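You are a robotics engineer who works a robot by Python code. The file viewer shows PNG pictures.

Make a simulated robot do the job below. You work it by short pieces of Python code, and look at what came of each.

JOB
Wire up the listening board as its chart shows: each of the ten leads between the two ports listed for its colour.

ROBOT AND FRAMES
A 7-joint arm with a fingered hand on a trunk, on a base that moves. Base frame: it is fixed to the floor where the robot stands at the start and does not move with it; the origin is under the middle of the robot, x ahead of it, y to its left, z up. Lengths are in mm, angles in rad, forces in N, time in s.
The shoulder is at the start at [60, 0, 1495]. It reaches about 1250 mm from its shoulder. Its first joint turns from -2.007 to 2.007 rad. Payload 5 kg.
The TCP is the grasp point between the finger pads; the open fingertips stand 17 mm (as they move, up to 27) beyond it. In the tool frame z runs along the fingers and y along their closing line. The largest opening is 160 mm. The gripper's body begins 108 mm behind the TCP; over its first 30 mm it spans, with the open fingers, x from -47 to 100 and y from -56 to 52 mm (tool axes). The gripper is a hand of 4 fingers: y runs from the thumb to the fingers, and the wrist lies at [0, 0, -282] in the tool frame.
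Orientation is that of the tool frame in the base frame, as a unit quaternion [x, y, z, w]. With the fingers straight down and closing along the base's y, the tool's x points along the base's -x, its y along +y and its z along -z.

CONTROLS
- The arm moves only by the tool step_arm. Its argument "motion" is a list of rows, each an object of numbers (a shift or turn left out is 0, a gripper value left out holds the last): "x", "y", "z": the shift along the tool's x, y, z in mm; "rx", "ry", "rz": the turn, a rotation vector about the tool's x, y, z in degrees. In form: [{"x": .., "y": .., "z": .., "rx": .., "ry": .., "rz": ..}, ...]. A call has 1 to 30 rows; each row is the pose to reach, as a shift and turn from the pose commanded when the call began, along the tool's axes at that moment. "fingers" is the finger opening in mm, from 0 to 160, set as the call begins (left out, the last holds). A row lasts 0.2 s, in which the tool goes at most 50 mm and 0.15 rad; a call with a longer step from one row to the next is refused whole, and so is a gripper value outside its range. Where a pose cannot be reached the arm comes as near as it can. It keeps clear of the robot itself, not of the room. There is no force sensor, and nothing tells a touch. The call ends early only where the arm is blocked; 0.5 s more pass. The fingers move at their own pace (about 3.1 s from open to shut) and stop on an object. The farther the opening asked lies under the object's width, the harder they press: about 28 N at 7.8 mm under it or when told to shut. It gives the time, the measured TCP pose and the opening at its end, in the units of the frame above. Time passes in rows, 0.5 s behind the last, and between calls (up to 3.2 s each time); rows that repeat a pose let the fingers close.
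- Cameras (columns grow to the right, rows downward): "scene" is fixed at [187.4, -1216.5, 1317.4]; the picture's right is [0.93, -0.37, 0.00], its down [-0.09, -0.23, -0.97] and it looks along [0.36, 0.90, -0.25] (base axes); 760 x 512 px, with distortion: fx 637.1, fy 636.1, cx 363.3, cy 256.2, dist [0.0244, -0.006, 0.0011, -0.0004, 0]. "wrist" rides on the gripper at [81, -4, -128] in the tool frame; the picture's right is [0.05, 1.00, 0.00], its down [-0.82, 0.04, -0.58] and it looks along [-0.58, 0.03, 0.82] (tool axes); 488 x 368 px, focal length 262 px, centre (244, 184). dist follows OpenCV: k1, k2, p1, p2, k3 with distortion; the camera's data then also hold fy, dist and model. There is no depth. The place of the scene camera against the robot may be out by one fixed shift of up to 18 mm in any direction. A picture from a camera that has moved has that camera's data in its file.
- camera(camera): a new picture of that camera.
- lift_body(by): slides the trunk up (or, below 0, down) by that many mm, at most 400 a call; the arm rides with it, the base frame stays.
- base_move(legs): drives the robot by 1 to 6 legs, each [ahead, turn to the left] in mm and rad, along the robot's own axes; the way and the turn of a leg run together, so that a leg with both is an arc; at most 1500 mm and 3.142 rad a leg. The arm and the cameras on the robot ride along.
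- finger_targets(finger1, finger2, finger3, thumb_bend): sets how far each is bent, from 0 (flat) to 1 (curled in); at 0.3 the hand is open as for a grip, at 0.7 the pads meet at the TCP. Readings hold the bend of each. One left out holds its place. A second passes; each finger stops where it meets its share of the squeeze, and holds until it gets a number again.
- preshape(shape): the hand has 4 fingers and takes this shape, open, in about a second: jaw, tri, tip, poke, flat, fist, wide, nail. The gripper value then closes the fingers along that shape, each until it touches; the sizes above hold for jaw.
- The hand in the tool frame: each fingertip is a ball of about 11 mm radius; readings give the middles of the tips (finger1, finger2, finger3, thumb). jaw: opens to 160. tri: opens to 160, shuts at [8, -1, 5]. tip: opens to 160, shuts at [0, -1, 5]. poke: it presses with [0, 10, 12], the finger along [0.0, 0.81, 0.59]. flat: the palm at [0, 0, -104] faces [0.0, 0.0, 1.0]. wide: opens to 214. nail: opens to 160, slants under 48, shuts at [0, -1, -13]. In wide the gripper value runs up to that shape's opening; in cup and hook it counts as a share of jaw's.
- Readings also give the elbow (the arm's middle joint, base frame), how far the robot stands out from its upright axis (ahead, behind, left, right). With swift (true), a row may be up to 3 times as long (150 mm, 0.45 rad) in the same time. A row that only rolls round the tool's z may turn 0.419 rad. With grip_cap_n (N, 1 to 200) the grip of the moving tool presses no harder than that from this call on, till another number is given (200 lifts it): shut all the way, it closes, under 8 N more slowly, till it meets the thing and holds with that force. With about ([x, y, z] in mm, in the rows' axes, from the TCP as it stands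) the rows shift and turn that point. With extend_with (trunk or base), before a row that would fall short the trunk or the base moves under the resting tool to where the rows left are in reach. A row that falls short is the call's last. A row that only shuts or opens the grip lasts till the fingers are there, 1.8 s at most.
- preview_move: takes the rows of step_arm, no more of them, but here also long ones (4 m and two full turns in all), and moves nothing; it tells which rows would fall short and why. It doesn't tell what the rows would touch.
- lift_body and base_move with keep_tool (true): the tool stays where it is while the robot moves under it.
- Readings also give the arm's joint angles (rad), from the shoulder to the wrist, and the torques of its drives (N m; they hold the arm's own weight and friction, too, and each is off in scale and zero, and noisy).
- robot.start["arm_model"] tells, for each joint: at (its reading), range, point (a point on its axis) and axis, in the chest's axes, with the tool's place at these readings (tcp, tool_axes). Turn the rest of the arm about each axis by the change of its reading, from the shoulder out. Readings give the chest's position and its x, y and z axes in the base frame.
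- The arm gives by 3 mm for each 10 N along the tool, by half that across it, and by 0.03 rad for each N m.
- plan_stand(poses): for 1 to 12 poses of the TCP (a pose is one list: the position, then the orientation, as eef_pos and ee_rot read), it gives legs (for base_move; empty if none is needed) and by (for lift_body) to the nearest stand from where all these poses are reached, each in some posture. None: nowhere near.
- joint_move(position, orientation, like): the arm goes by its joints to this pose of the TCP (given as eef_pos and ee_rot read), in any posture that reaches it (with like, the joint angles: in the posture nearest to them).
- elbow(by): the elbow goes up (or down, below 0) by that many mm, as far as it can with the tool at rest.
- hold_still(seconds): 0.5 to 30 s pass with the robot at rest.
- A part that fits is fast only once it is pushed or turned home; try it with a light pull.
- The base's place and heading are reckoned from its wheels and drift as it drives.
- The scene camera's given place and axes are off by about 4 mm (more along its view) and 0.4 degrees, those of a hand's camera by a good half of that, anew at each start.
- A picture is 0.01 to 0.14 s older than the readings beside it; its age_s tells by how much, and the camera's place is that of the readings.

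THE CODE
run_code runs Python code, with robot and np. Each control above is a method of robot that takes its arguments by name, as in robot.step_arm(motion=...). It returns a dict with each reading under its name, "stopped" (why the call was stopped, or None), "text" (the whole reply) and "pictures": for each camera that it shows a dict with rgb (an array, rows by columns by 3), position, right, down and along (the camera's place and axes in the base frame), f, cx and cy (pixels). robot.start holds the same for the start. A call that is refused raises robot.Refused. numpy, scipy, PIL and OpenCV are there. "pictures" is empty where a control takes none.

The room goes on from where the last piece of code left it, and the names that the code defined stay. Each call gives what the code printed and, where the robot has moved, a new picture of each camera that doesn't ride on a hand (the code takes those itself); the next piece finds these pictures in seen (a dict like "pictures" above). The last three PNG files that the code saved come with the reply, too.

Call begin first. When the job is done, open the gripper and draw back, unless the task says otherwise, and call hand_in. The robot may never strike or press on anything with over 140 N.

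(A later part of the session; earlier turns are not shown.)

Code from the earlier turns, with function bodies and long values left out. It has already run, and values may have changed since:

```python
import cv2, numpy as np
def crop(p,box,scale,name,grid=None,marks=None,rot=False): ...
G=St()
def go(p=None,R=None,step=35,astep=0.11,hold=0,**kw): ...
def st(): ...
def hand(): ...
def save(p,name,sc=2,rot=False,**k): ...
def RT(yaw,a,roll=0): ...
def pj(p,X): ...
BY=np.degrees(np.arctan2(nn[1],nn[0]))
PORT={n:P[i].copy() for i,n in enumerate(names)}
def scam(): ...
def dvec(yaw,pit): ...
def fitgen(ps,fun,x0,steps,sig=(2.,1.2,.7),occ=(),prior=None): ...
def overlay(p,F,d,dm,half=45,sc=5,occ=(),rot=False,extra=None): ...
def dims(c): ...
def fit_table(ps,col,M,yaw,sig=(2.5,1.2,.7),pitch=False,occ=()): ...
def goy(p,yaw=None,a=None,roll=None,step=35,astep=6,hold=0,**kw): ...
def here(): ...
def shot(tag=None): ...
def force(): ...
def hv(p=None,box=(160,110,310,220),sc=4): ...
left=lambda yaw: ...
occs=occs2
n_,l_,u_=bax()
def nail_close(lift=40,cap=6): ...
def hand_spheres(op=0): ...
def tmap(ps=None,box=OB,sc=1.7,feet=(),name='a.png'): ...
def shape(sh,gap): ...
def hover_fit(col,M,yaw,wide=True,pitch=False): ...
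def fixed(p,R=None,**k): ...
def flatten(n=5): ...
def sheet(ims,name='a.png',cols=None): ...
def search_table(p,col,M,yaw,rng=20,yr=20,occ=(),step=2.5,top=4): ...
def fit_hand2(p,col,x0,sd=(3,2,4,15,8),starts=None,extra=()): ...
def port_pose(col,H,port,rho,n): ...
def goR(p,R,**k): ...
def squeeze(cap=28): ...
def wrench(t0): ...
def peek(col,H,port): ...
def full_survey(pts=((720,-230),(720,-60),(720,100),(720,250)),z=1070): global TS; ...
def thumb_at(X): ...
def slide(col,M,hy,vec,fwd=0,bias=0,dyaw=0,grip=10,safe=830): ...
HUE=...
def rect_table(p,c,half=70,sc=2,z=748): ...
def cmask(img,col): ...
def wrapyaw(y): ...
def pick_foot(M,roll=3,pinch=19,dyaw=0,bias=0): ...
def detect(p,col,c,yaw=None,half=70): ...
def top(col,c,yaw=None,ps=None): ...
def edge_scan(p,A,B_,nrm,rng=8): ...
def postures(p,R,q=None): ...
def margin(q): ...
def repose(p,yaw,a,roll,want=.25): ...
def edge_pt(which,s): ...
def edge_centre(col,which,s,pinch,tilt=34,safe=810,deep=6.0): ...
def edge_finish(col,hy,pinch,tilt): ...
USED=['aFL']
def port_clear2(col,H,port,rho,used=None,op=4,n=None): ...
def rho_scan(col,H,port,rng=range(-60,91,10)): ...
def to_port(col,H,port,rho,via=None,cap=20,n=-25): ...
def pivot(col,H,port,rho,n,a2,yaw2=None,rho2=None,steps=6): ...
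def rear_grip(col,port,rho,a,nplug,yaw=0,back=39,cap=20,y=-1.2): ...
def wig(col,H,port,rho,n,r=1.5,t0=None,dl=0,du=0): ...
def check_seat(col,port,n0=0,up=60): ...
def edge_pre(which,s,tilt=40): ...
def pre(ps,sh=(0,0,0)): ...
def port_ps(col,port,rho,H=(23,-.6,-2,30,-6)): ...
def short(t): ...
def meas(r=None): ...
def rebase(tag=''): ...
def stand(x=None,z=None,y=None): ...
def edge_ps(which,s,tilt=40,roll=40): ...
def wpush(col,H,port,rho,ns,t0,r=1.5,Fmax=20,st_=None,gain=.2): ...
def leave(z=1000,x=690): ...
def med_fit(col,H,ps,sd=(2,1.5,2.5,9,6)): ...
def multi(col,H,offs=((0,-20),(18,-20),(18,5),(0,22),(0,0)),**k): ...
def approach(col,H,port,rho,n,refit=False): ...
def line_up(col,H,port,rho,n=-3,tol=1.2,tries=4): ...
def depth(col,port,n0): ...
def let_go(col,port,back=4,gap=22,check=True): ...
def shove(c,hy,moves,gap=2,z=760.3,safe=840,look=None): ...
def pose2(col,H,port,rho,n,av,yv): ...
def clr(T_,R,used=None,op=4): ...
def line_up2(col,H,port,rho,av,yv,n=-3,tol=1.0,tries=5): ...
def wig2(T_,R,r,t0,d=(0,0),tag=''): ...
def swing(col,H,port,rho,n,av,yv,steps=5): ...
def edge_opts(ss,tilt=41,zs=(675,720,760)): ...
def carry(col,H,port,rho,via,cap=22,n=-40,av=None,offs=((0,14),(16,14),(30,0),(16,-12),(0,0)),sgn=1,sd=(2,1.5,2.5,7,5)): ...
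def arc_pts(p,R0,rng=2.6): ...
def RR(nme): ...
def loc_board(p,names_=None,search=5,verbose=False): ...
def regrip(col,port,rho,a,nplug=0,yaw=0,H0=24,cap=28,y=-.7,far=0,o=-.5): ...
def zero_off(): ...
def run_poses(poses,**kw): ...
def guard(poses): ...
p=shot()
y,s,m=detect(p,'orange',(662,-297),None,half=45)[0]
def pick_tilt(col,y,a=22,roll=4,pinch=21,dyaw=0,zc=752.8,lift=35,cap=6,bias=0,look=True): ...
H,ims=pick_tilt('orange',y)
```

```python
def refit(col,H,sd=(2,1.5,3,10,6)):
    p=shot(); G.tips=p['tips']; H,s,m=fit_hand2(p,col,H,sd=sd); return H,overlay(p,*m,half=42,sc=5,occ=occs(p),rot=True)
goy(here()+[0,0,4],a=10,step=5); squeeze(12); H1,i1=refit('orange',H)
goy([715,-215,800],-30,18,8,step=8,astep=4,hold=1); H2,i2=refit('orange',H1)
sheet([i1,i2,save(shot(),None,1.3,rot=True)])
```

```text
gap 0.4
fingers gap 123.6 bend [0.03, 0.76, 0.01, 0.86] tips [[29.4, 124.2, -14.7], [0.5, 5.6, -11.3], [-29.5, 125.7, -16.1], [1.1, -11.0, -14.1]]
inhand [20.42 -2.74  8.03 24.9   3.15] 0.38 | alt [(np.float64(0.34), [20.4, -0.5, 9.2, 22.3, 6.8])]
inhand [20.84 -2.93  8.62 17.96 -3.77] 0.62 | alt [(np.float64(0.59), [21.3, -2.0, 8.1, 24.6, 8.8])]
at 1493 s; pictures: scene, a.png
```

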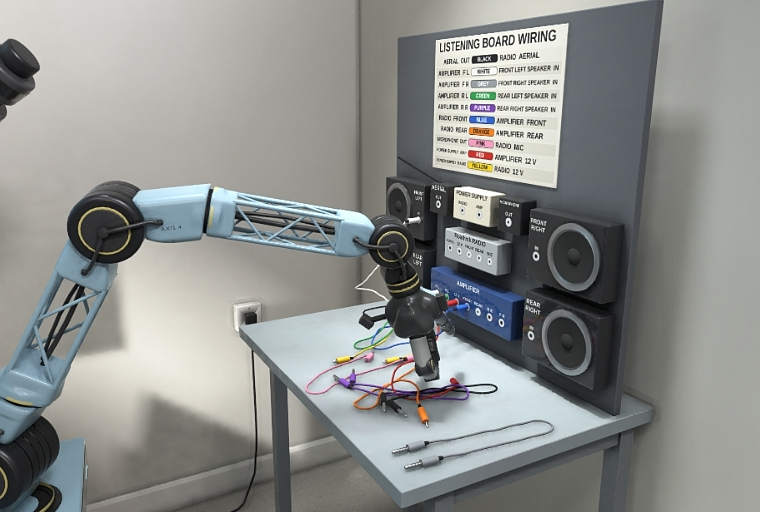

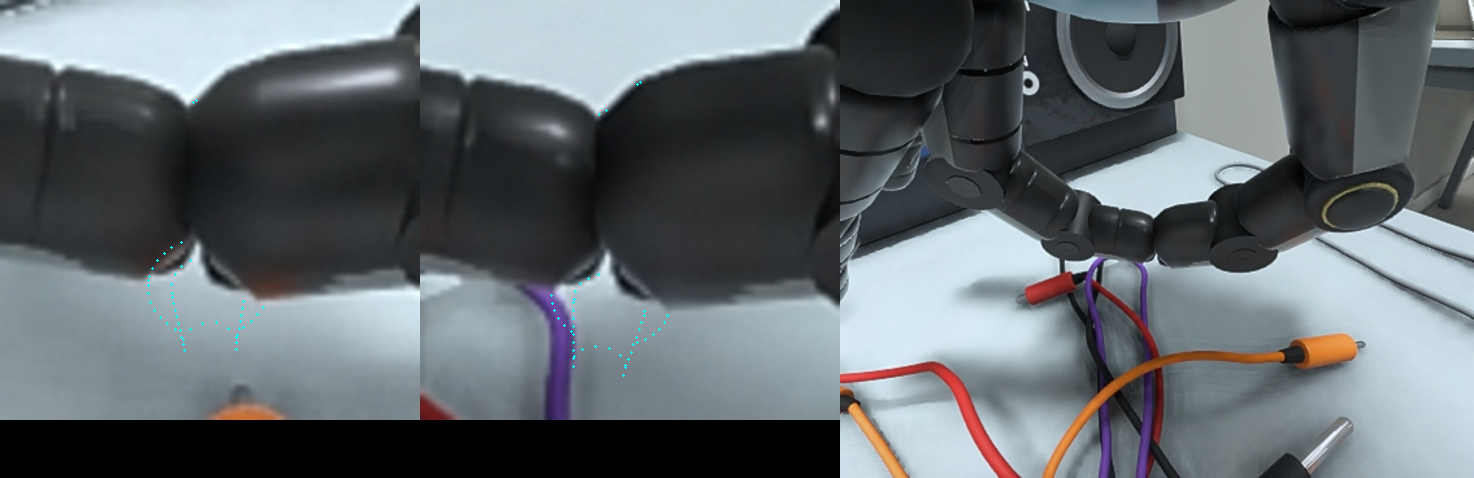

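```python
shape('nail',23); goy([670,-280,815],-95,0,3,step=15,astep=5,hold=2); p=shot()
y,s,m=detect(p,'orange',(662,-292),None,half=45)[0]; y[2]=wrapyaw(y[2]); print(y,s)
y2,s2,m2=fit_table([p],'orange',np.r_[y[:2],0],y[2],sig=(2.2,1.2,.7),occ=occs(p),pitch=True); print(y2,s2)
sheet([overlay(p,*m,half=55,sc=4,rot=True),overlay(p,*m2,half=55,sc=4,rot=True),save(p,None,1.3,rot=True)])
```

```text
[ 663.3  -276.56  -99.39] 0.858936476987449
[ 664.02 -270.57  -98.3   -21.18] 1.137057348524631
at 1502 s; pictures: scene, a.png
```

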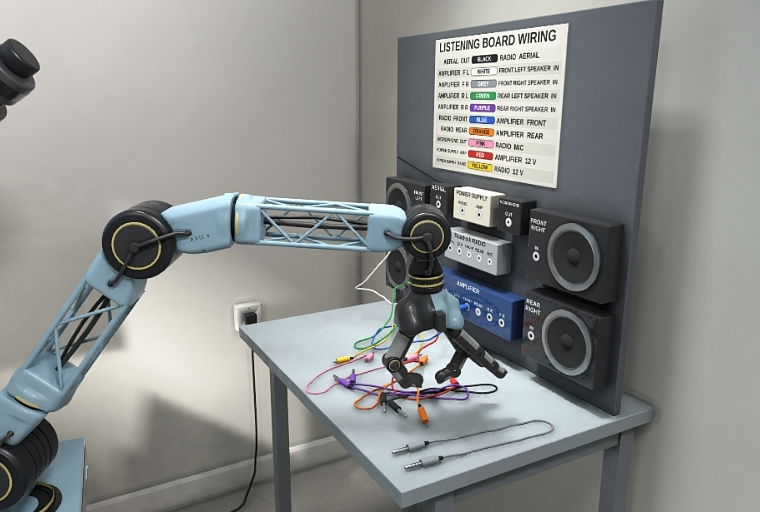

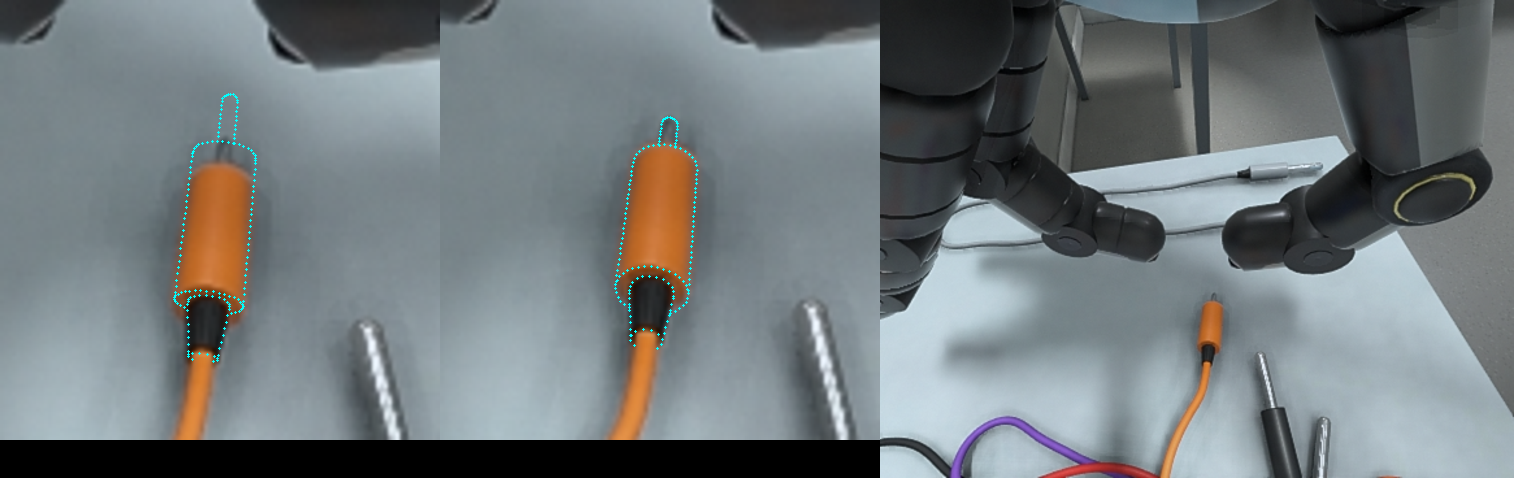

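```python
hand_spheres_nail=hand_spheres
G.mode='nail'
def hand_spheres(op=0):
    S=hand_spheres_nail(op)
    if G.mode=='nail': return S
    L=[]
    def chain(x,pts,tag):
        for (y0,z0,r0),(y1,z1,r1) in zip(pts[:-1],pts[1:]):
            for t in np.linspace(0,1,8): L.append((x,y0+(y1-y0)*t,z0+(z1-z0)*t,r0+(r1-r0)*t,tag))
        for y0,z0,r0 in pts[1:3]:
            for dx in (-4,4): L.append((x+dx,y0,z0,r0-1,tag))
    chain(0,[(-18-op,4,12.5),(-30-op,-16.6,12.5),(-61-op/2,-46,15),(-36,-103,14)],0)
    chain(0,[(15+op,5.5,10),(34.5+op,-10.5,10.5),(57+op/2,-45,11.5),(38,-101,11)],1)
    return np.vstack([L,S[S[:,4]>1]])
def fit3d(ps,col,y,pitch=-10,z=751):
    dm=dims(col); best=None
    def fun(x):
        d=dvec(x[3],x[4]); return x[:3]+d*15,d,dm
    for dp in (0,-8,8):
        x,s=fitgen(ps,fun,[y[0],y[1],z,y[2],pitch+dp],[1,1,1,3,3],sig=(2,1.2,.7))
        if best is None or s>best[1]: best=(x,s,fun(x))
    return best
p1=p; shape('tip',24); G.mode='tip'
goy([700,-300,840],-75,0,20,step=15,astep=5,hold=2); p2=shot()
goy([664,-272,815],-98,10,0,step=15,astep=5,hold=2); p3=shot()
x,s,m=fit3d([p1,p2,p3],'orange',y2,-20,752); print(x,s)
sheet([overlay(q,*m,half=50,sc=4.5,rot=True) for q in (p1,p2,p3)]+[save(p3,None,1.2,rot=True)])
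```

```text
[ 664.17 -272.25  746.21  -98.49  -19.99] 1.219872568523151
at 1511 s; pictures: scene, a.png
```

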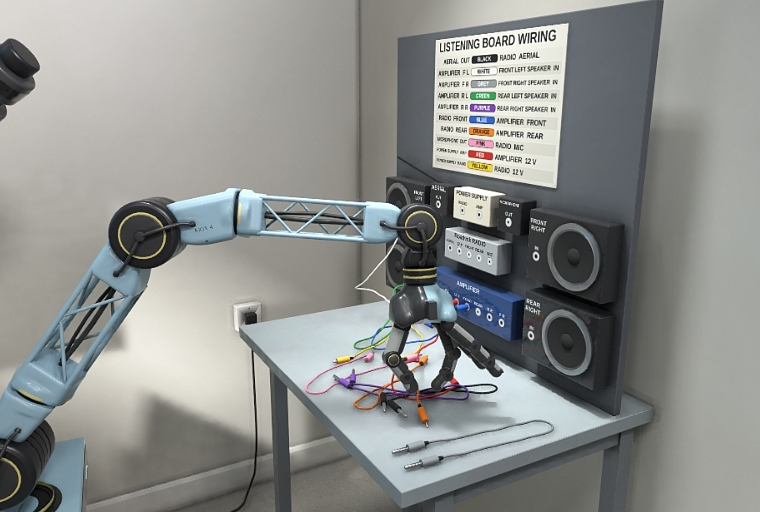

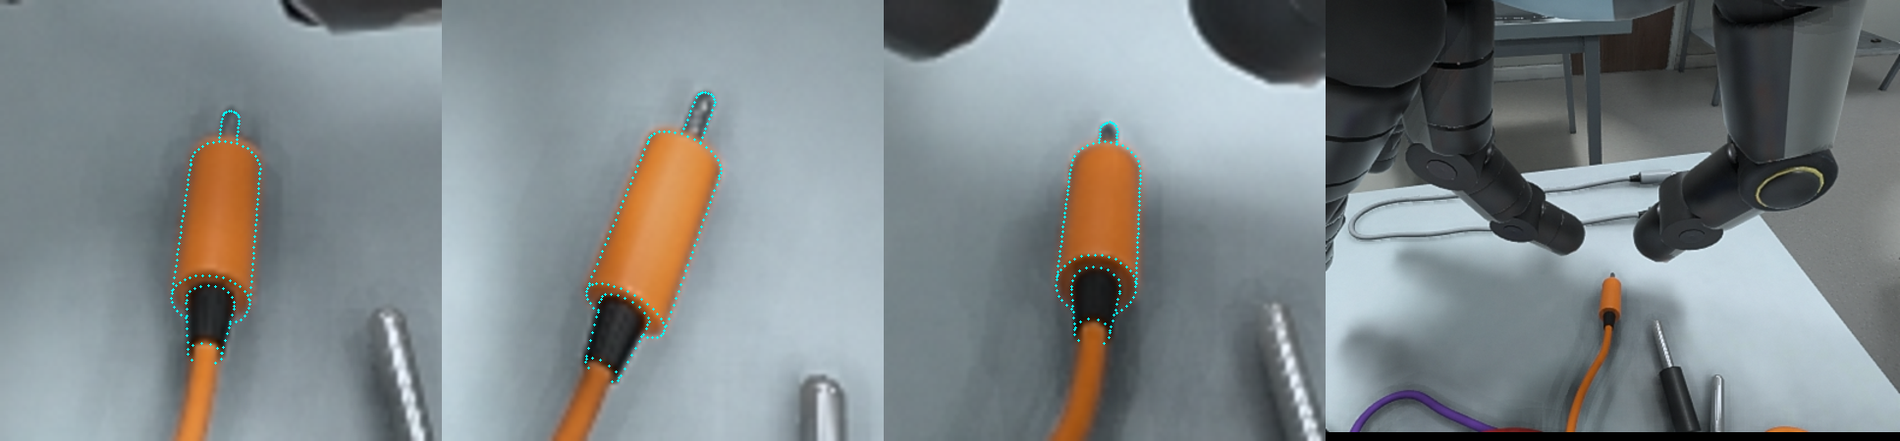

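```python
shape('tip',20); hand()
y2,s2,m2=fit_table([p3],'orange',np.r_[y2[:2],0],y2[2],sig=(1.5,1.,.7),pitch=True); print(y2,s2)
d=dvec(y2[2],-20); Q=np.r_[y2[:2],751.2]-d*9; R=RT(y2[2],10,0); T_=Q-R.apply([0,-1.2,5])+left(y2[2])*1.0; print(Q)
goy(T_+[0,0,20],y2[2],10,0,step=10,hold=2); goy(T_+[0,0,10],step=6,hold=1); t0=force(); fixed(T_,step=4,hold=2); print(meas()[0]-T_,wrench(t0).round(0)); i1=hv(box=(170,110,310,240),sc=3.4)
go(fingers=0,grip_cap_n=8,hold=4); hand(); go(G.p+[0,0,20],step=5,hold=1); flatten()
H,i2=refit('orange',[24,-1,0,28,0],sd=(3,1.5,4,10,6)); sheet([i1,i2])
```

```text
tip gap 20.5 bend [0.03, 0.65, 0.01, 0.65] tips [[29.6, 121.9, -11.5], [0.4, 19.8, 5.9], [-29.6, 124.4, -14.9], [0.6, -22.2, 3.2]]
[ 664.72 -267.88  -99.17    2.32] 0.7811660944746562
[ 666.07 -259.53  754.28]
[ 1.02 -0.58  0.8 ] [0. 1. 0.]
tip gap 10.5 bend [0.16, 0.68, 0.2, 0.67] tips [[29.6, 107.9, -0.9], [-0.8, 14.3, 5.6], [-30.1, 103.0, 0.9], [0.0, -16.3, 3.7]]
inhand [26.64  0.45  1.86 27.54 -4.35] 1.35 | alt []
at 1522 s; pictures: scene, a.png
```

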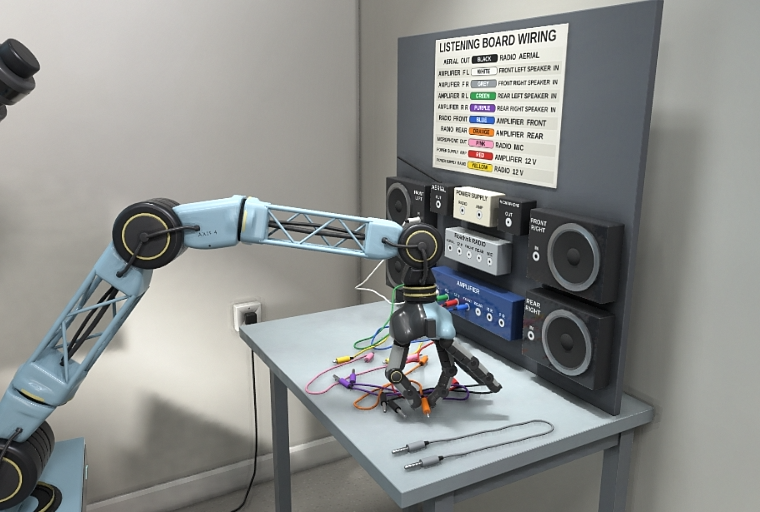

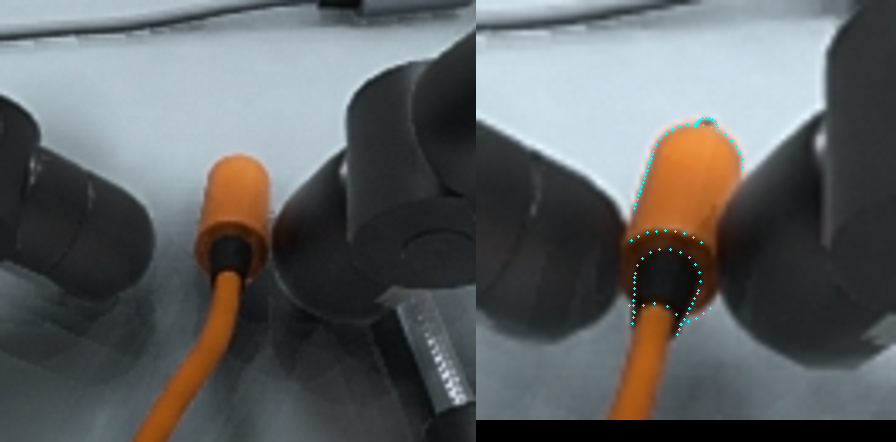

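```python
squeeze(16); H,i1=refit('orange',H); assert G.last['bend'][1]<.72
rho_scan('orange',H,'aR',range(15,51,5))
def carry(col,H,port,rho,via,cap=None,n=-40,av=None,offs=((0,14),(16,14),(30,0),(16,-12),(0,0)),sgn=1,sd=(2,1.5,2.5,7,5)):
    for v in via: goy(*v,step=12,astep=5)
    if cap: squeeze(cap)
    G.tips=G.last['fingertips']; h=np.array(H,float); h[3]=max(h[3],av or 0)
    T_,R=port_pose(col,h,port,rho,n); goR(T_-n_*35,R,step=12,astep=.08); goR(T_,R,step=12,hold=2); st()
    H,s,im=multi(col,H,offs=[(sgn*a,b) for a,b in offs],sd=sd); p=shot()
    return H,[im,save(p,None,1.3,rot=True)]
stand(z=700)
H,ims=carry('orange',H,'aR',30,[([690,-230,815],-70,15,5),([740,-130,850],BY,27,28)]); sheet([i1]+ims)
```

```text
gap 9.3
fingers gap 133.4 bend [0.0, 0.68, 0.0, 0.68] tips [[29.8, 127.9, -17.3], [-0.4, 14.5, 5.1], [-30.1, 126.1, -17.1], [-0.1, -15.9, 4.4]]
inhand [27.34  0.55  1.9  27.37 -4.26] 1.41 | alt []
[(15, (11.4, 3, 4.9, 1)), (20, (13.5, 0, 6.9, 1)), (25, (13.5, 3, 8.7, 1)), (30, (10.3, 3, 10.3, 1)), (35, (9.6, 3, 11.7, 1)), (40, (9.6, 3, 13.1, 1)), (45, (9.6, 3, 14.7, 1)), (50, (9.6, 3, 16.2, 1))]
trunk kept to [ 2.5  0.  -0.6] [ 0.05 -0.16 -0.1 ] [-102.6, -1.0, 0.001] 698.9 None
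t 1537.2 pos [834.2 -56.7 848. ] err [1.37 0.84 1.28] rerr(deg) [-0.14 -0.05 -0.35] gap 133.7 q [0.353, 0.628, 0.173, 1.084, 0.593, 1.168, -2.014]
inhand [27.18  0.53  2.02 25.49 -3.19] 1.15 | alt []
at 1542 s; pictures: scene, a.png
```

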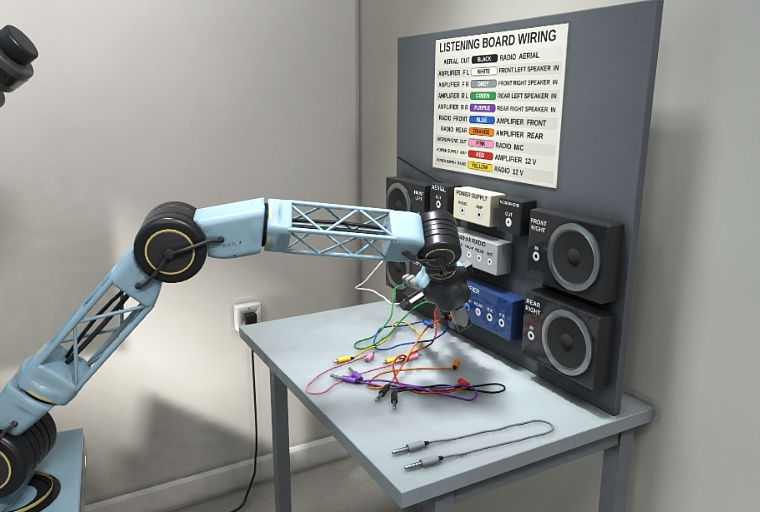

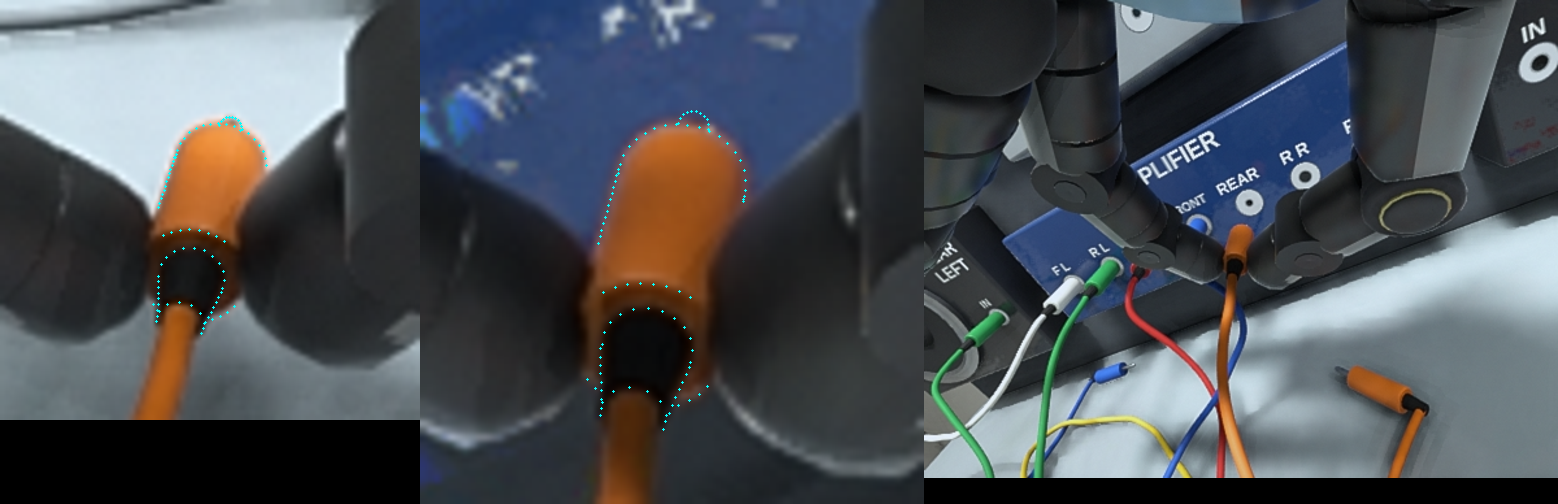

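```python
def enter(col,H,port,rho,av,yv,ns,Fmax=8):
    t0=force(); ims=[]
    for n in ns:
        e,F=wig2(*pose2(col,H,port,rho,n,av,yv),0 if n<0 else .7,t0,tag=n)
        if F[0]>Fmax: break
    p=shot(); loc_board(p); uv=pj(p,PORT[port]).ravel().round().astype(int)
    return t0,n,crop(p,(uv[0]-45,uv[1]-60,uv[0]+45,uv[1]+30),5,None,rot=True,marks=[pj(p,PORT[port]).ravel()])
H,tb,im=line_up2('orange',H,'aR',30,H[3],H[4],tol=.8)
t0,n,im2=enter('orange',H,'aR',30,H[3],H[4],(-1,1,3,5,7)); sheet([im,im2])
```

```text
loc {'a12': 15, 'aFL': 30, 'aR': 40, 'aRL': 34, 'aRR': 23} [1.22 0.74 0.26] [-0.02 -0.02 -0.03] mad 0.08
inhand [27.18  0.47  2.11 25.89 -2.99] 1.22 | alt []
tip n,l,u [-8.97 -1.15  0.33] dir deg [0.14 0.22] hand off [-0.   -0.3   1.63]
loc {'a12': 20, 'aFL': 30, 'aR': 37, 'aRL': 34, 'aRR': 18} [0.27 0.18 0.78] [-0.   -0.04 -0.01] mad 0.09
tip n,l,u [-3.21 -0.53  0.77] dir deg [0.17 0.23] hand off [-0.23 -0.72  2.03]
-1 lag [-0.6 -0.2  0.5] F [ 0. -0. -1.]
1 lag [ 0.4  0.8 -0.9] F [-1. -1.  1.]
3 lag [ 0.2 -0.5 -0.4] F [ 1. -1.  1.]
5 lag [-1.8  0.6 -0.5] F [ 3. -1.  1.]
7 lag [-1.  -0.2 -1. ] F [ 3. -0. -0.]
at 1555 s; pictures: scene, a.png
```

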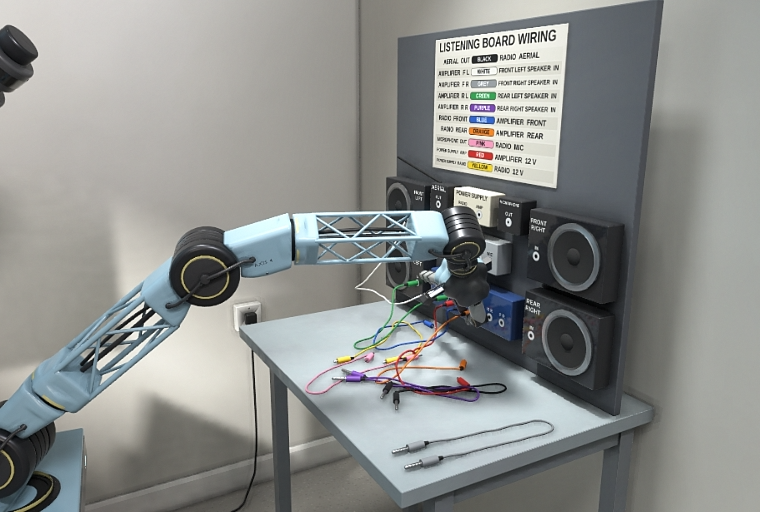

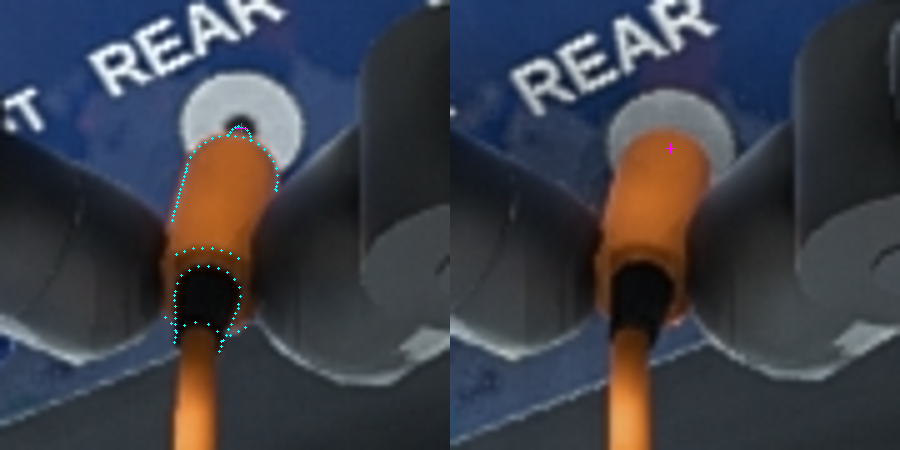

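```python
d,n,F=wpush('orange',H,'aR',30,[9.5],t0,r=1.,Fmax=16,gain=.1)
squeeze(26); i1=hv(box=(190,100,300,210),sc=4)
d,n,F=wpush('orange',H,'aR',30,[12,14,16,18,20,22],t0,r=1.3,Fmax=15,gain=.1,st_=d)
sheet([i1,hv(box=(190,100,300,210),sc=4)])
```

```text
9.5 lag [-0.6  0.5 -1. ] F [ 5.  0. -0.]
gap 9.3
fingers gap 130.2 bend [0.01, 0.69, 0.01, 0.68] tips [[29.7, 125.1, -14.6], [-0.5, 14.2, 5.4], [-29.8, 125.5, -15.2], [-0.4, -15.9, 3.0]]
12 lag [-2.7  0.1 -0.8] F [ 7. -1.  2.]
14 lag [-2.6  0.  -1.6] F [12. -2.  1.]
16 lag [-1.3 -0.2 -0.7] F [ 8. -1.  2.]
18 lag [-2.9  0.4 -1.8] F [11. -2.  3.]
Traceback (most recent call last):
  File "code161", line 3, in <module>
    d,n,F=wpush('orange',H,'aR',30,[12,14,16,18,20,22],t0,r=1.3,Fmax=15,gain=.1,st_=d)
          ~~~~~^^^^^^^^^^^^^^^^^^^^^^^^^^^^^^^^^^^^^^^^^^^^^^^^^^^^^^^^^^^^^^^^^^^^^^^
  File "code103", line 4, in wpush
    e,F=wig(col,H,port,rho,n,r,t0,dl=d[0],du=d[1]); d[:]=np.clip(d-gain*F[1:],-3,3)
        ~~~^^^^^^^^^^^^^^^^^^^^^^^^^^^^^^^^^^^^^^^
  File "code85", line 4, in wig
    run_poses(ps+[(c,R)]*2); e=np.array([n_,l_,u_])@(meas()[0]-T_); F=wrench(t0); print(round(n,1),'lag',e.round(1),'F',F.round(0)); return e,F
    ~~~~~~~~~^^^^^^^^^^^^^^
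  File "code148", line 13, in run_poses
    if w<G.margin and w<guard([(G.p,G.R)])-.3: raise RuntimeError('guard: board clearance %.1f'%w)
                                               ^^^^^^^^^^^^^^^^^^^^^^^^^^^^^^^^^^^^^^^^^^^^^^^^^^^
RuntimeError: guard: board clearance 0.8
at 1567 s; pictures: scene
```

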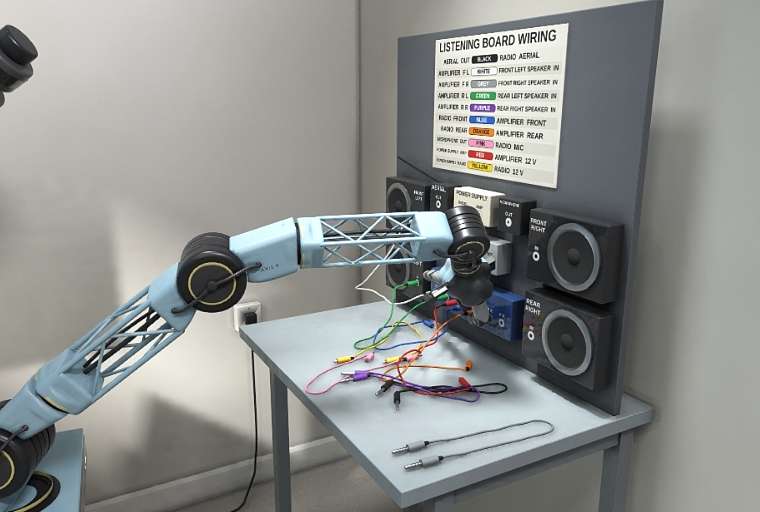

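```python
_wig=wig
def wig(*a,**k):
    G.margin=-6
    try: return _wig(*a,**k)
    finally: G.margin=1.
d,n,F=wpush('orange',H,'aR',30,[20,22],t0,r=1.3,Fmax=15,gain=.1,st_=d)
x,ims=let_go('orange','aR',back=5); sheet(ims,'b.png')
if x[0]>-1.2:
    USED.append('aR'); leave(); zero_off(); full_survey(pts=((680,-260),(680,-100),(680,60))); tmap()
```

```text
20 lag [-4.4  0.2 -1.9] F [20. -2.  4.]
loc {'a12': 34, 'aF': 17, 'aFL': 38, 'aR': 31, 'aRL': 34, 'rMic': 48, 'rR': 30, 'sRR': 27} [-0.21 -0.46 -0.19] [ 0.02 -0.04 -0.01] mad 0.08
loc {'a12': 34, 'aF': 32, 'aR': 34, 'aRL': 33, 'rAer': 48, 'rMic': 48, 'rR': 48, 'sRR': 33} [0.49 0.54 0.15] [ 0.   -0.12  0.1 ] mad 0.07
seat [-0.48  0.03  0.04 -0.52  0.12] 1.23
at 1593 s; pictures: scene, b.png, a.png
```

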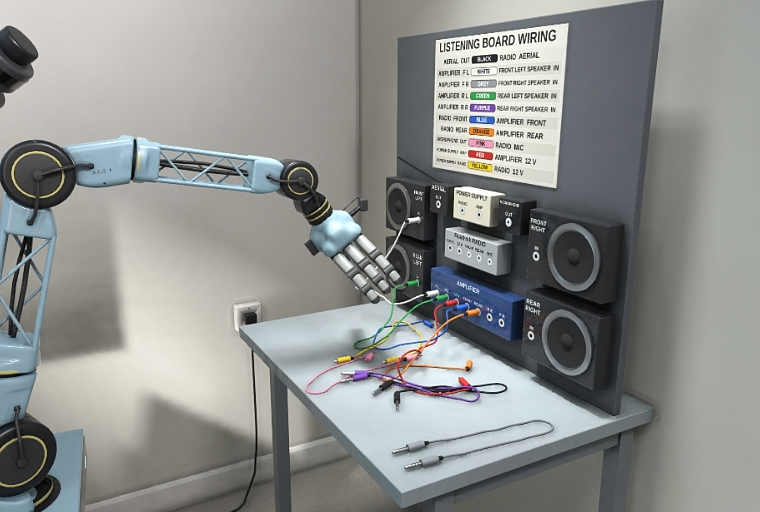

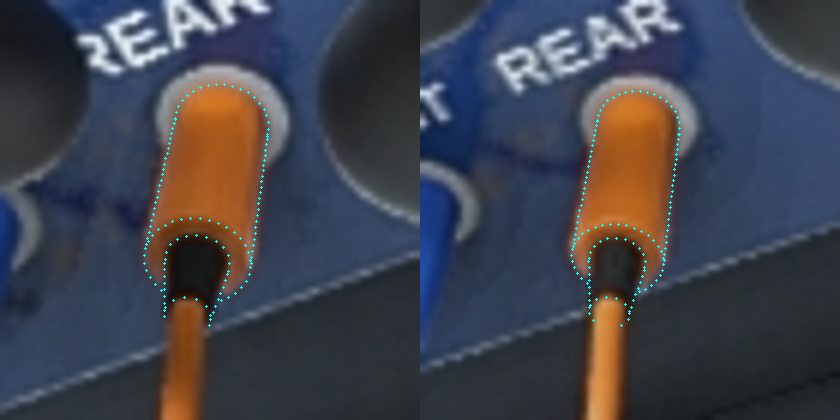

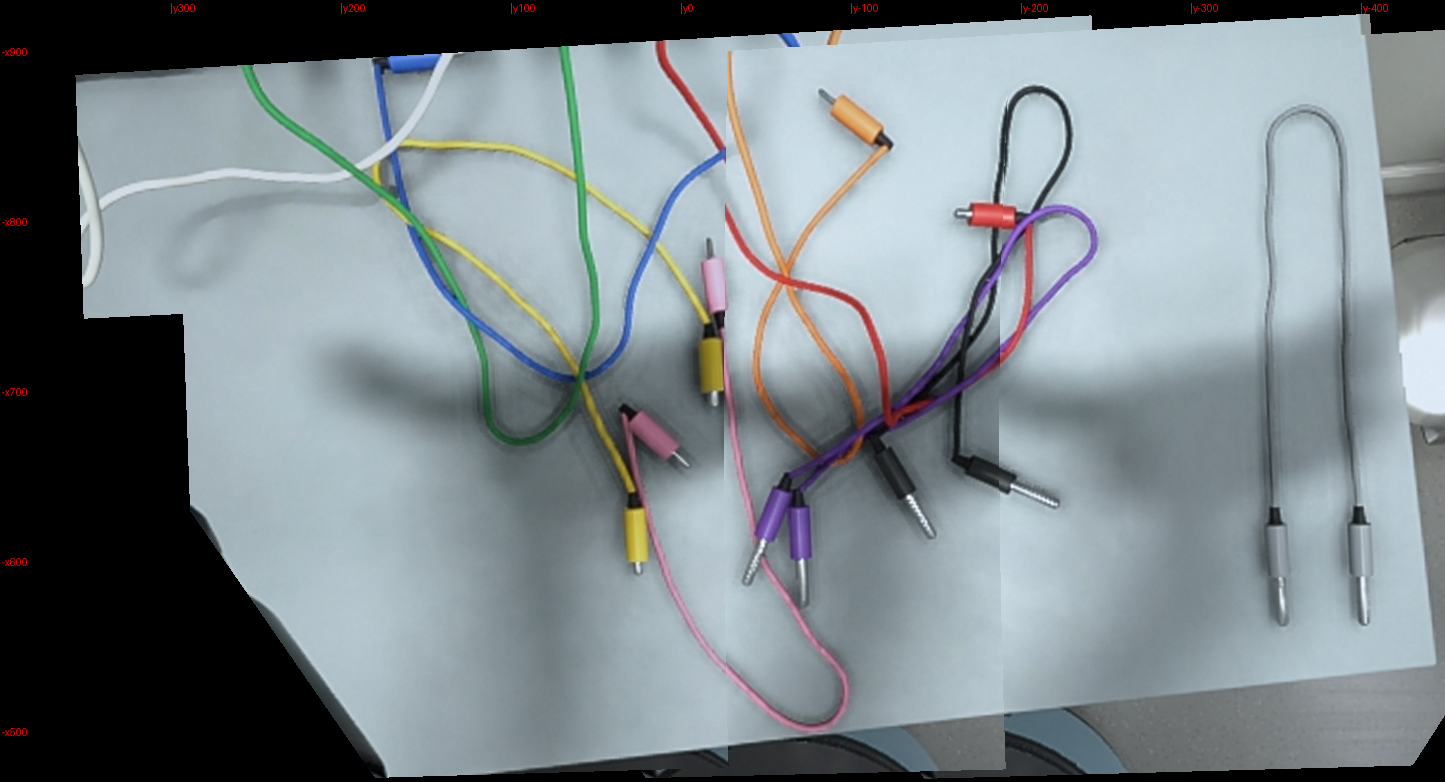

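```python
P1=top('purple',(628,-53),158); P2=top('purple',(617,-70),-178)
f1=P1[:2]+dvec(P1[2],0)[:2]*15; f2=P2[:2]+dvec(P2[2],0)[:2]*15; c=(f1+f2)/2+[-10,0]; print(f1,f2,c)
stand(z=720); goy([620,-60,900],-100,0,0)
ims=shove(c,-95,[(0,-16),(2,30),(2,26)],look=[('purple',P2)],safe=830,z=763.5)
goy([640,-80,880],step=25); full_survey(pts=((640,-90),),z=1040); sheet(ims,'b.png'); tmap(box=(480,-260,820,80),sc=2.8)
```

```text
purple [ 627.39  -58.25 -181.38] 0.65
purple [ 627.39  -58.25 -181.38] 0.65
[612.39 -57.89] [612.39 -57.89] [602.39 -57.89]
trunk kept to [ 0.5  2.7 -0.1] [ 0.14  0.09 -0.07] [-102.6, -1.0, 0.001] 720.1 None
t 1609.0 pos [602.7 -56.2 789.7] err [-2.48 -0.01 -0.33] rerr(deg) [ 0.25  0.07 -0.43] gap 0.1 q [-0.089, 0.332, -0.232, 1.574, 0.086, 1.244, -0.065]
purple [ 628.1   -57.55 -177.29] 0.49
down [ 0.31 -0.31  1.6 ]
down [ 0.11 -0.01  1.4 ]
at 1623 s; pictures: scene, b.png, a.png
```

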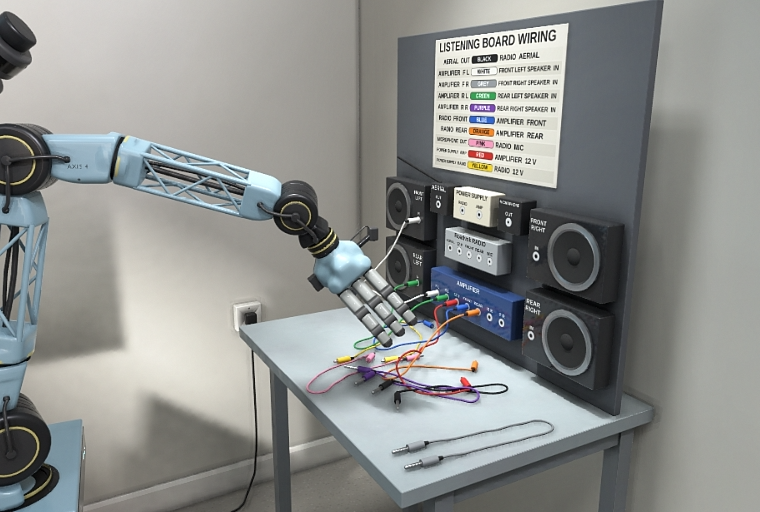

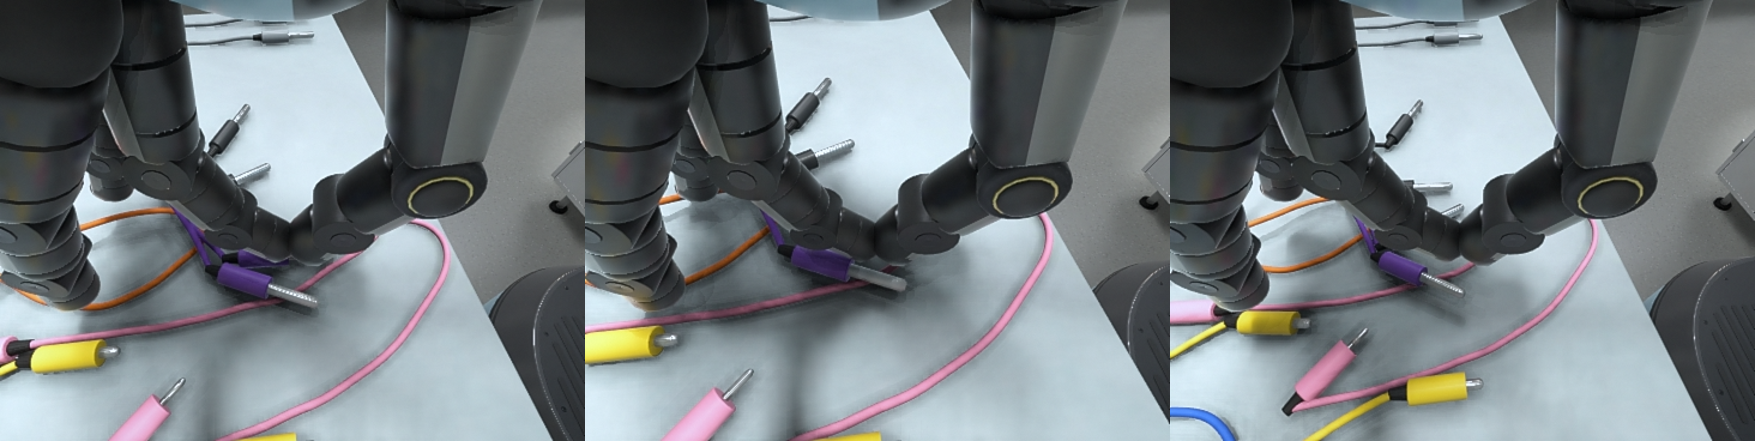

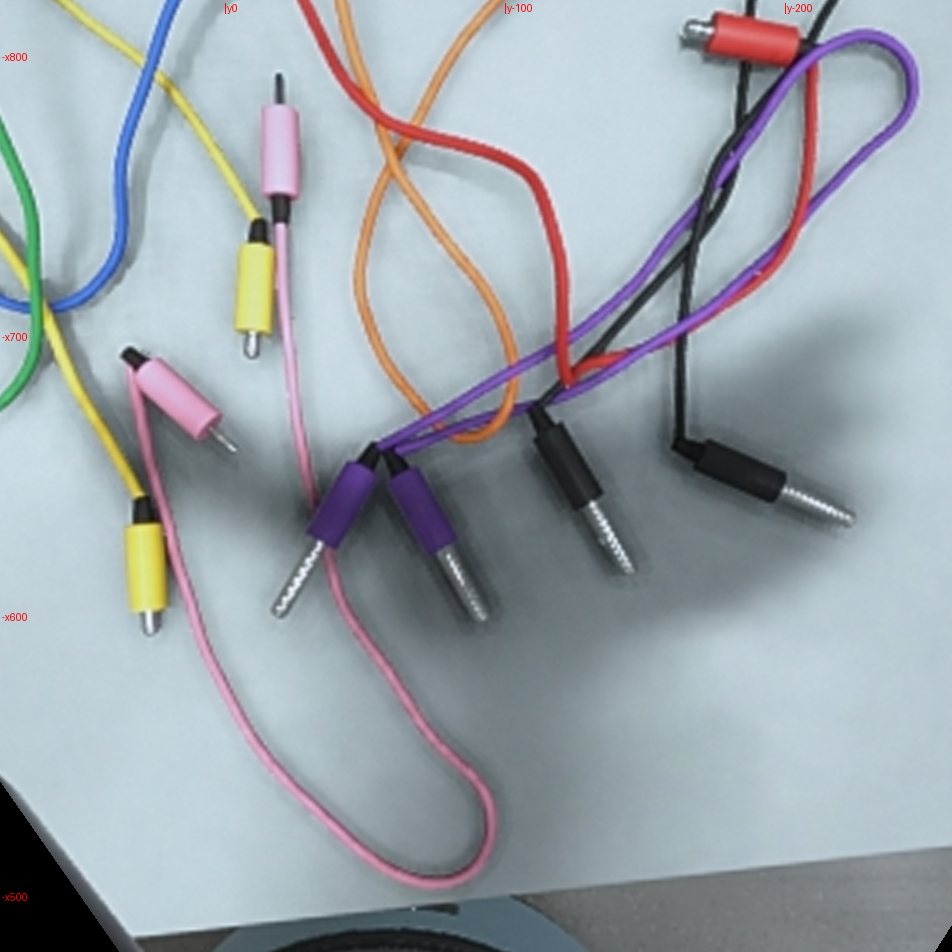

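```python
def views(c,hy,gap=30,z=815):
    shape('tip',gap); G.mode='tip'; ps=[]
    for dy,a_,r_,off in ((0,0,22,-25),(0,0,-15,20),(0,15,0,0)):
        R=RT(hy+dy,a_,r_); goy(np.r_[c[:2],z]+left(hy)*off+[0,0,20*(r_<0)],hy+dy,a_,r_,step=20,astep=6,hold=2); ps.append(shot())
    return ps
def fit3(ps,col,y,pitches=(0,-10,10),zs=(747,753)):
    dm={k:v*1.02 if k=='rb' else v for k,v in dims(col).items()}; best=None
    def fun(x):
        d=dvec(x[3],x[4]); return x[:3]+d*15,d,dm
    for dp in pitches:
      for z in zs:
        x,s=fitgen(ps,fun,[y[0],y[1],z,y[2],dp],[1,1,1,3,3],sig=(2,1.2,.7),occ=())
        if best is None or s>best[1]: best=(x,s,fun(x))
    print(col,best[0].round(1),round(best[1],2)); return best
goy([640,-60,880],-170,0,0); ps=views((636,-58),-175)
a=fit3(ps,'purple',(643,-41,147)); b=fit3(ps,'purple',(640,-70,-150)); k=fit3(ps,'yellow',(617,28,-178),pitches=(0,),zs=(747,))
sheet([overlay(q,*m[2],half=50,sc=3,rot=True) for m in (a,b) for q in ps])
```

```text
purple [640.4 -41.7 748.4 150.7   6.4] 1.0
purple [ 637.9  -70.   746.2 -150.6   -1.4] 1.08
yellow [ 618.2   27.5  746.7 -176.5   -0.1] 1.11
at 1634 s; pictures: scene, a.png
```

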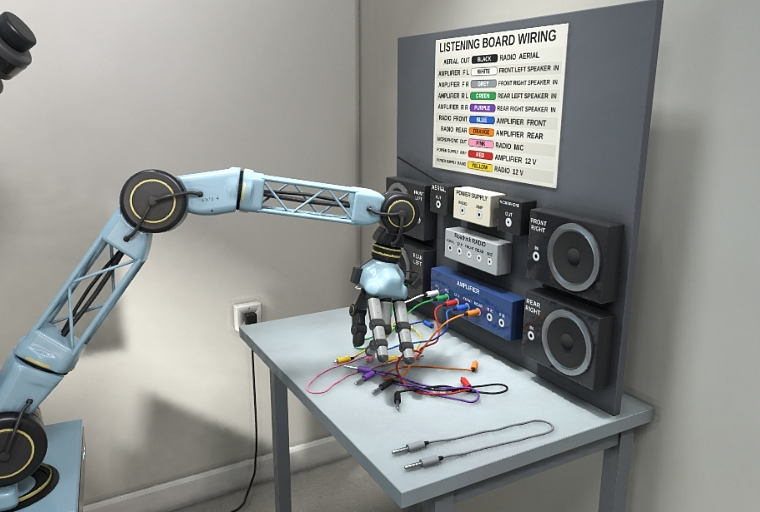

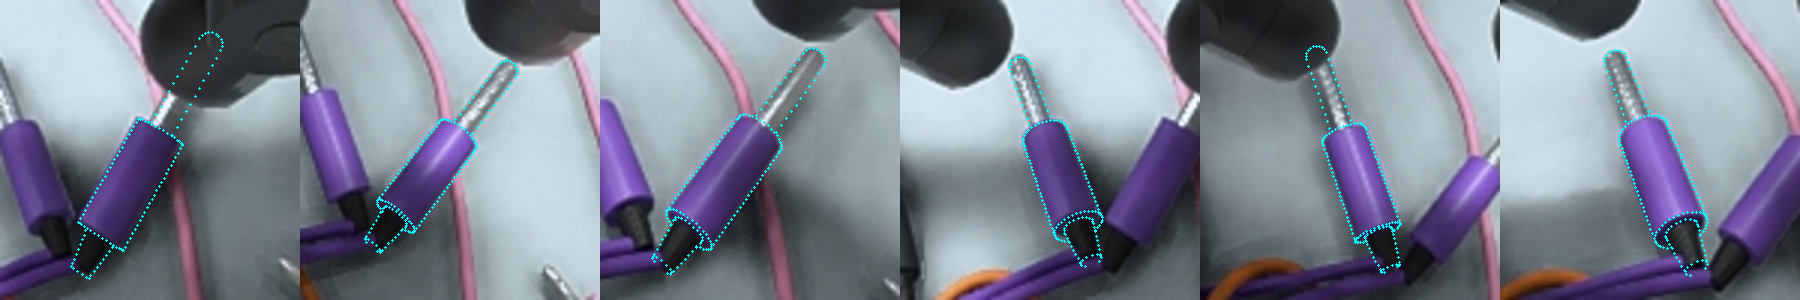

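```python
def slide2(col,M,hy,path,fwd=0,bias=0,grip=9.5,safe=815,gap=20,z=760.,look=True):
    goy([*here()[:2],max(safe,here()[2])]); shape('tip',gap); G.mode='tip'
    def cc(M): return np.r_[M[:2],0]+dvec(M[2],0)*fwd+left(hy)*(1.2+bias)
    c=cc(M); goy([*c[:2],safe],hy,0,0); goy([*c[:2],785],step=15,hold=2); y=np.array(M[:3],float); ims=[]
    if look:
        y,s,im,p=hover_fit(col,M,M[2],wide=False); assert s>.6 and np.linalg.norm(y[:2]-M[:2])<6; ims.append(im)
    c=cc(y); goy([*c[:2],770],step=10,hold=1); fixed([*c[:2],z],step=5,hold=1); e=meas()[0]-[*c[:2],z]; print('down',e); assert e[2]<3.5
    go(G.p-left(hy)*bias+[0,0,.001],fingers=grip,grip_cap_n=200,hold=2); hand()
    for x_,y_,dy in path:
        fixed([x_,y_,z+.5],RT(hy+dy,0,0),step=6,astep=.06,hold=1); G.yaw=hy+dy
    ims.append(hv(box=(170,90,310,220),sc=3.4))
    go(fingers=21,hold=2); go(G.p+[0,0,30],step=10,hold=1); p=shot(); c=np.array([x_,y_])-dvec(y[2]+dy,0)[:2]*fwd
    if col in HUE: y2,s,m=detect(p,col,c,y[2]+dy,half=30)[0]
    else: y2,s,m=search_table(p,col,c,y[2]+dy,rng=12,yr=30,occ=occs(p))
    print('now',y2,round(s,2)); return y2,ims+[overlay(p,*m,half=60,sc=3.6,rot=True),save(p,None,1.2,rot=True)]
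zero_off()
P2,ims=slide2('purple',np.array([637.9,-70,-150.6]),-150.6,[(590,-105,0),(562,-160,15),(560,-190,25)],fwd=8); sheet(ims)
```

```text
hover purple [ 637.57  -70.63 -150.57] 0.76 moved [-0.33 -0.63]
down [ 1.21  0.1  -0.4 ]
tip gap 7.7 bend [0.01, 0.68, 0.02, 0.68] tips [[30.1, 124.7, -15.1], [0.1, 14.8, 6.9], [-30.4, 124.6, -15.3], [0.1, -18.1, 6.2]]
Traceback (most recent call last):
  File "code165", line 17, in <module>
    P2,ims=slide2('purple',np.array([637.9,-70,-150.6]),-150.6,[(590,-105,0),(562,-160,15),(560,-190,25)],fwd=8); sheet(ims)
           ~~~~~~^^^^^^^^^^^^^^^^^^^^^^^^^^^^^^^^^^^^^^^^^^^^^^^^^^^^^^^^^^^^^^^^^^^^^^^^^^^^^^^^^^^^^^^^^^^^^^^
  File "code165", line 13, in slide2
    if col in HUE: y2,s,m=detect(p,col,c,y[2]+dy,half=30)[0]
                          ~~~~~~~~~~~~~~~~~~~~~~~~~~~~~~~^^^
IndexError: list index out of range
at 1651 s; pictures: scene
```

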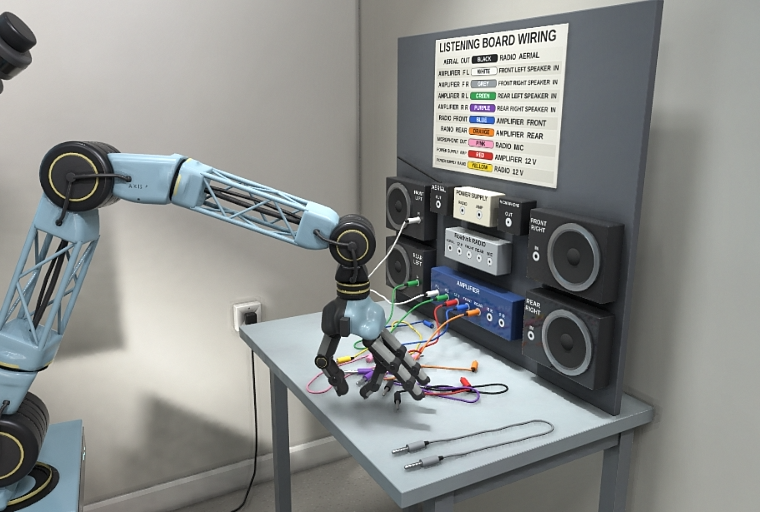

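```python
goy([620,-110,880],step=25); full_survey(pts=((640,-90),),z=1040); tmap(box=(480,-260,820,80),sc=2.5)
```

```text
at 1658 s; pictures: scene, a.png
```

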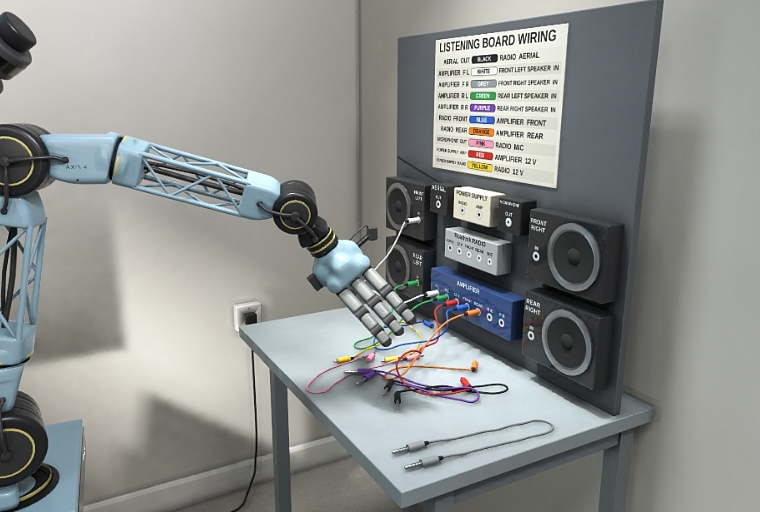

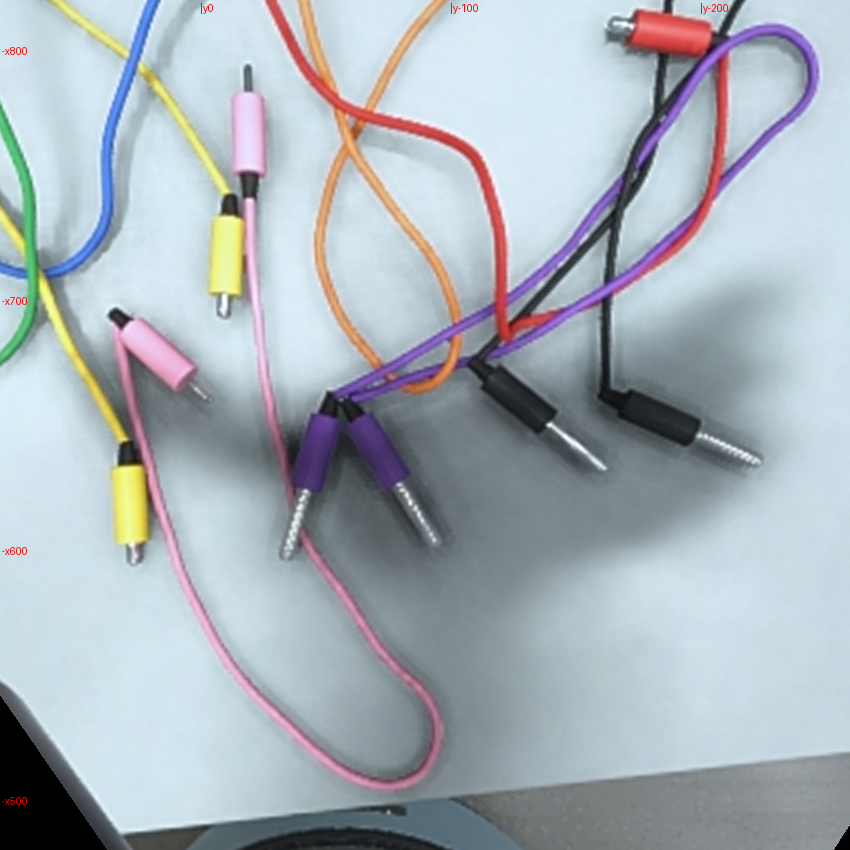

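```python
def arc_shove(piv,r,a0,a1,z=763.5,safe=820,flip=False):
    def P(a): return np.r_[np.array(piv)+r*dvec(a,0)[:2],0]
    hy=a0+(90 if not flip else -90); hy+=360*round((-100-hy)/360)
    goy([*here()[:2],max(safe,here()[2])]); shape('tip',2); G.mode='tip'
    goy(P(a0)+[0,0,safe],hy,0,0); goy(P(a0)+[0,0,780],step=15,hold=2); i1=save(shot(),None,1.2,rot=True)
    T_=P(a0)+[0,0,z]; fixed(T_,step=5,hold=1); e=meas()[0]-T_; print('down',e); assert e[2]<4
    ps=[(P(a)+[0,0,z]-G.off,RT(hy+a-a0,0,0)) for a in np.linspace(a0,a1,int(abs(a1-a0)/5)+2)[1:]]; run_poses(ps+[ps[-1]]); G.yaw=hy+a1-a0
    i2=save(shot(),None,1.2,rot=True); go(G.p+[0,0,40],step=10,hold=1); return [i1,i2,save(shot(),None,1.2,rot=True)]
ims=arc_shove((662,-52),48,187,102); sheet(ims,'b.png')
goy([630,-60,880],step=25); full_survey(pts=((640,-60),),z=1040); P2=top('purple',(638,-70),-150); tmap(box=(500,-220,800,100),sc=2.5,feet=[pick_foot(P2,pinch=20,dyaw=-10)])
```

```text
down [1.04 0.05 0.  ]
purple [ 661.77  -64.34 -171.21] 1.0
at 1683 s; pictures: scene, b.png, a.png
```

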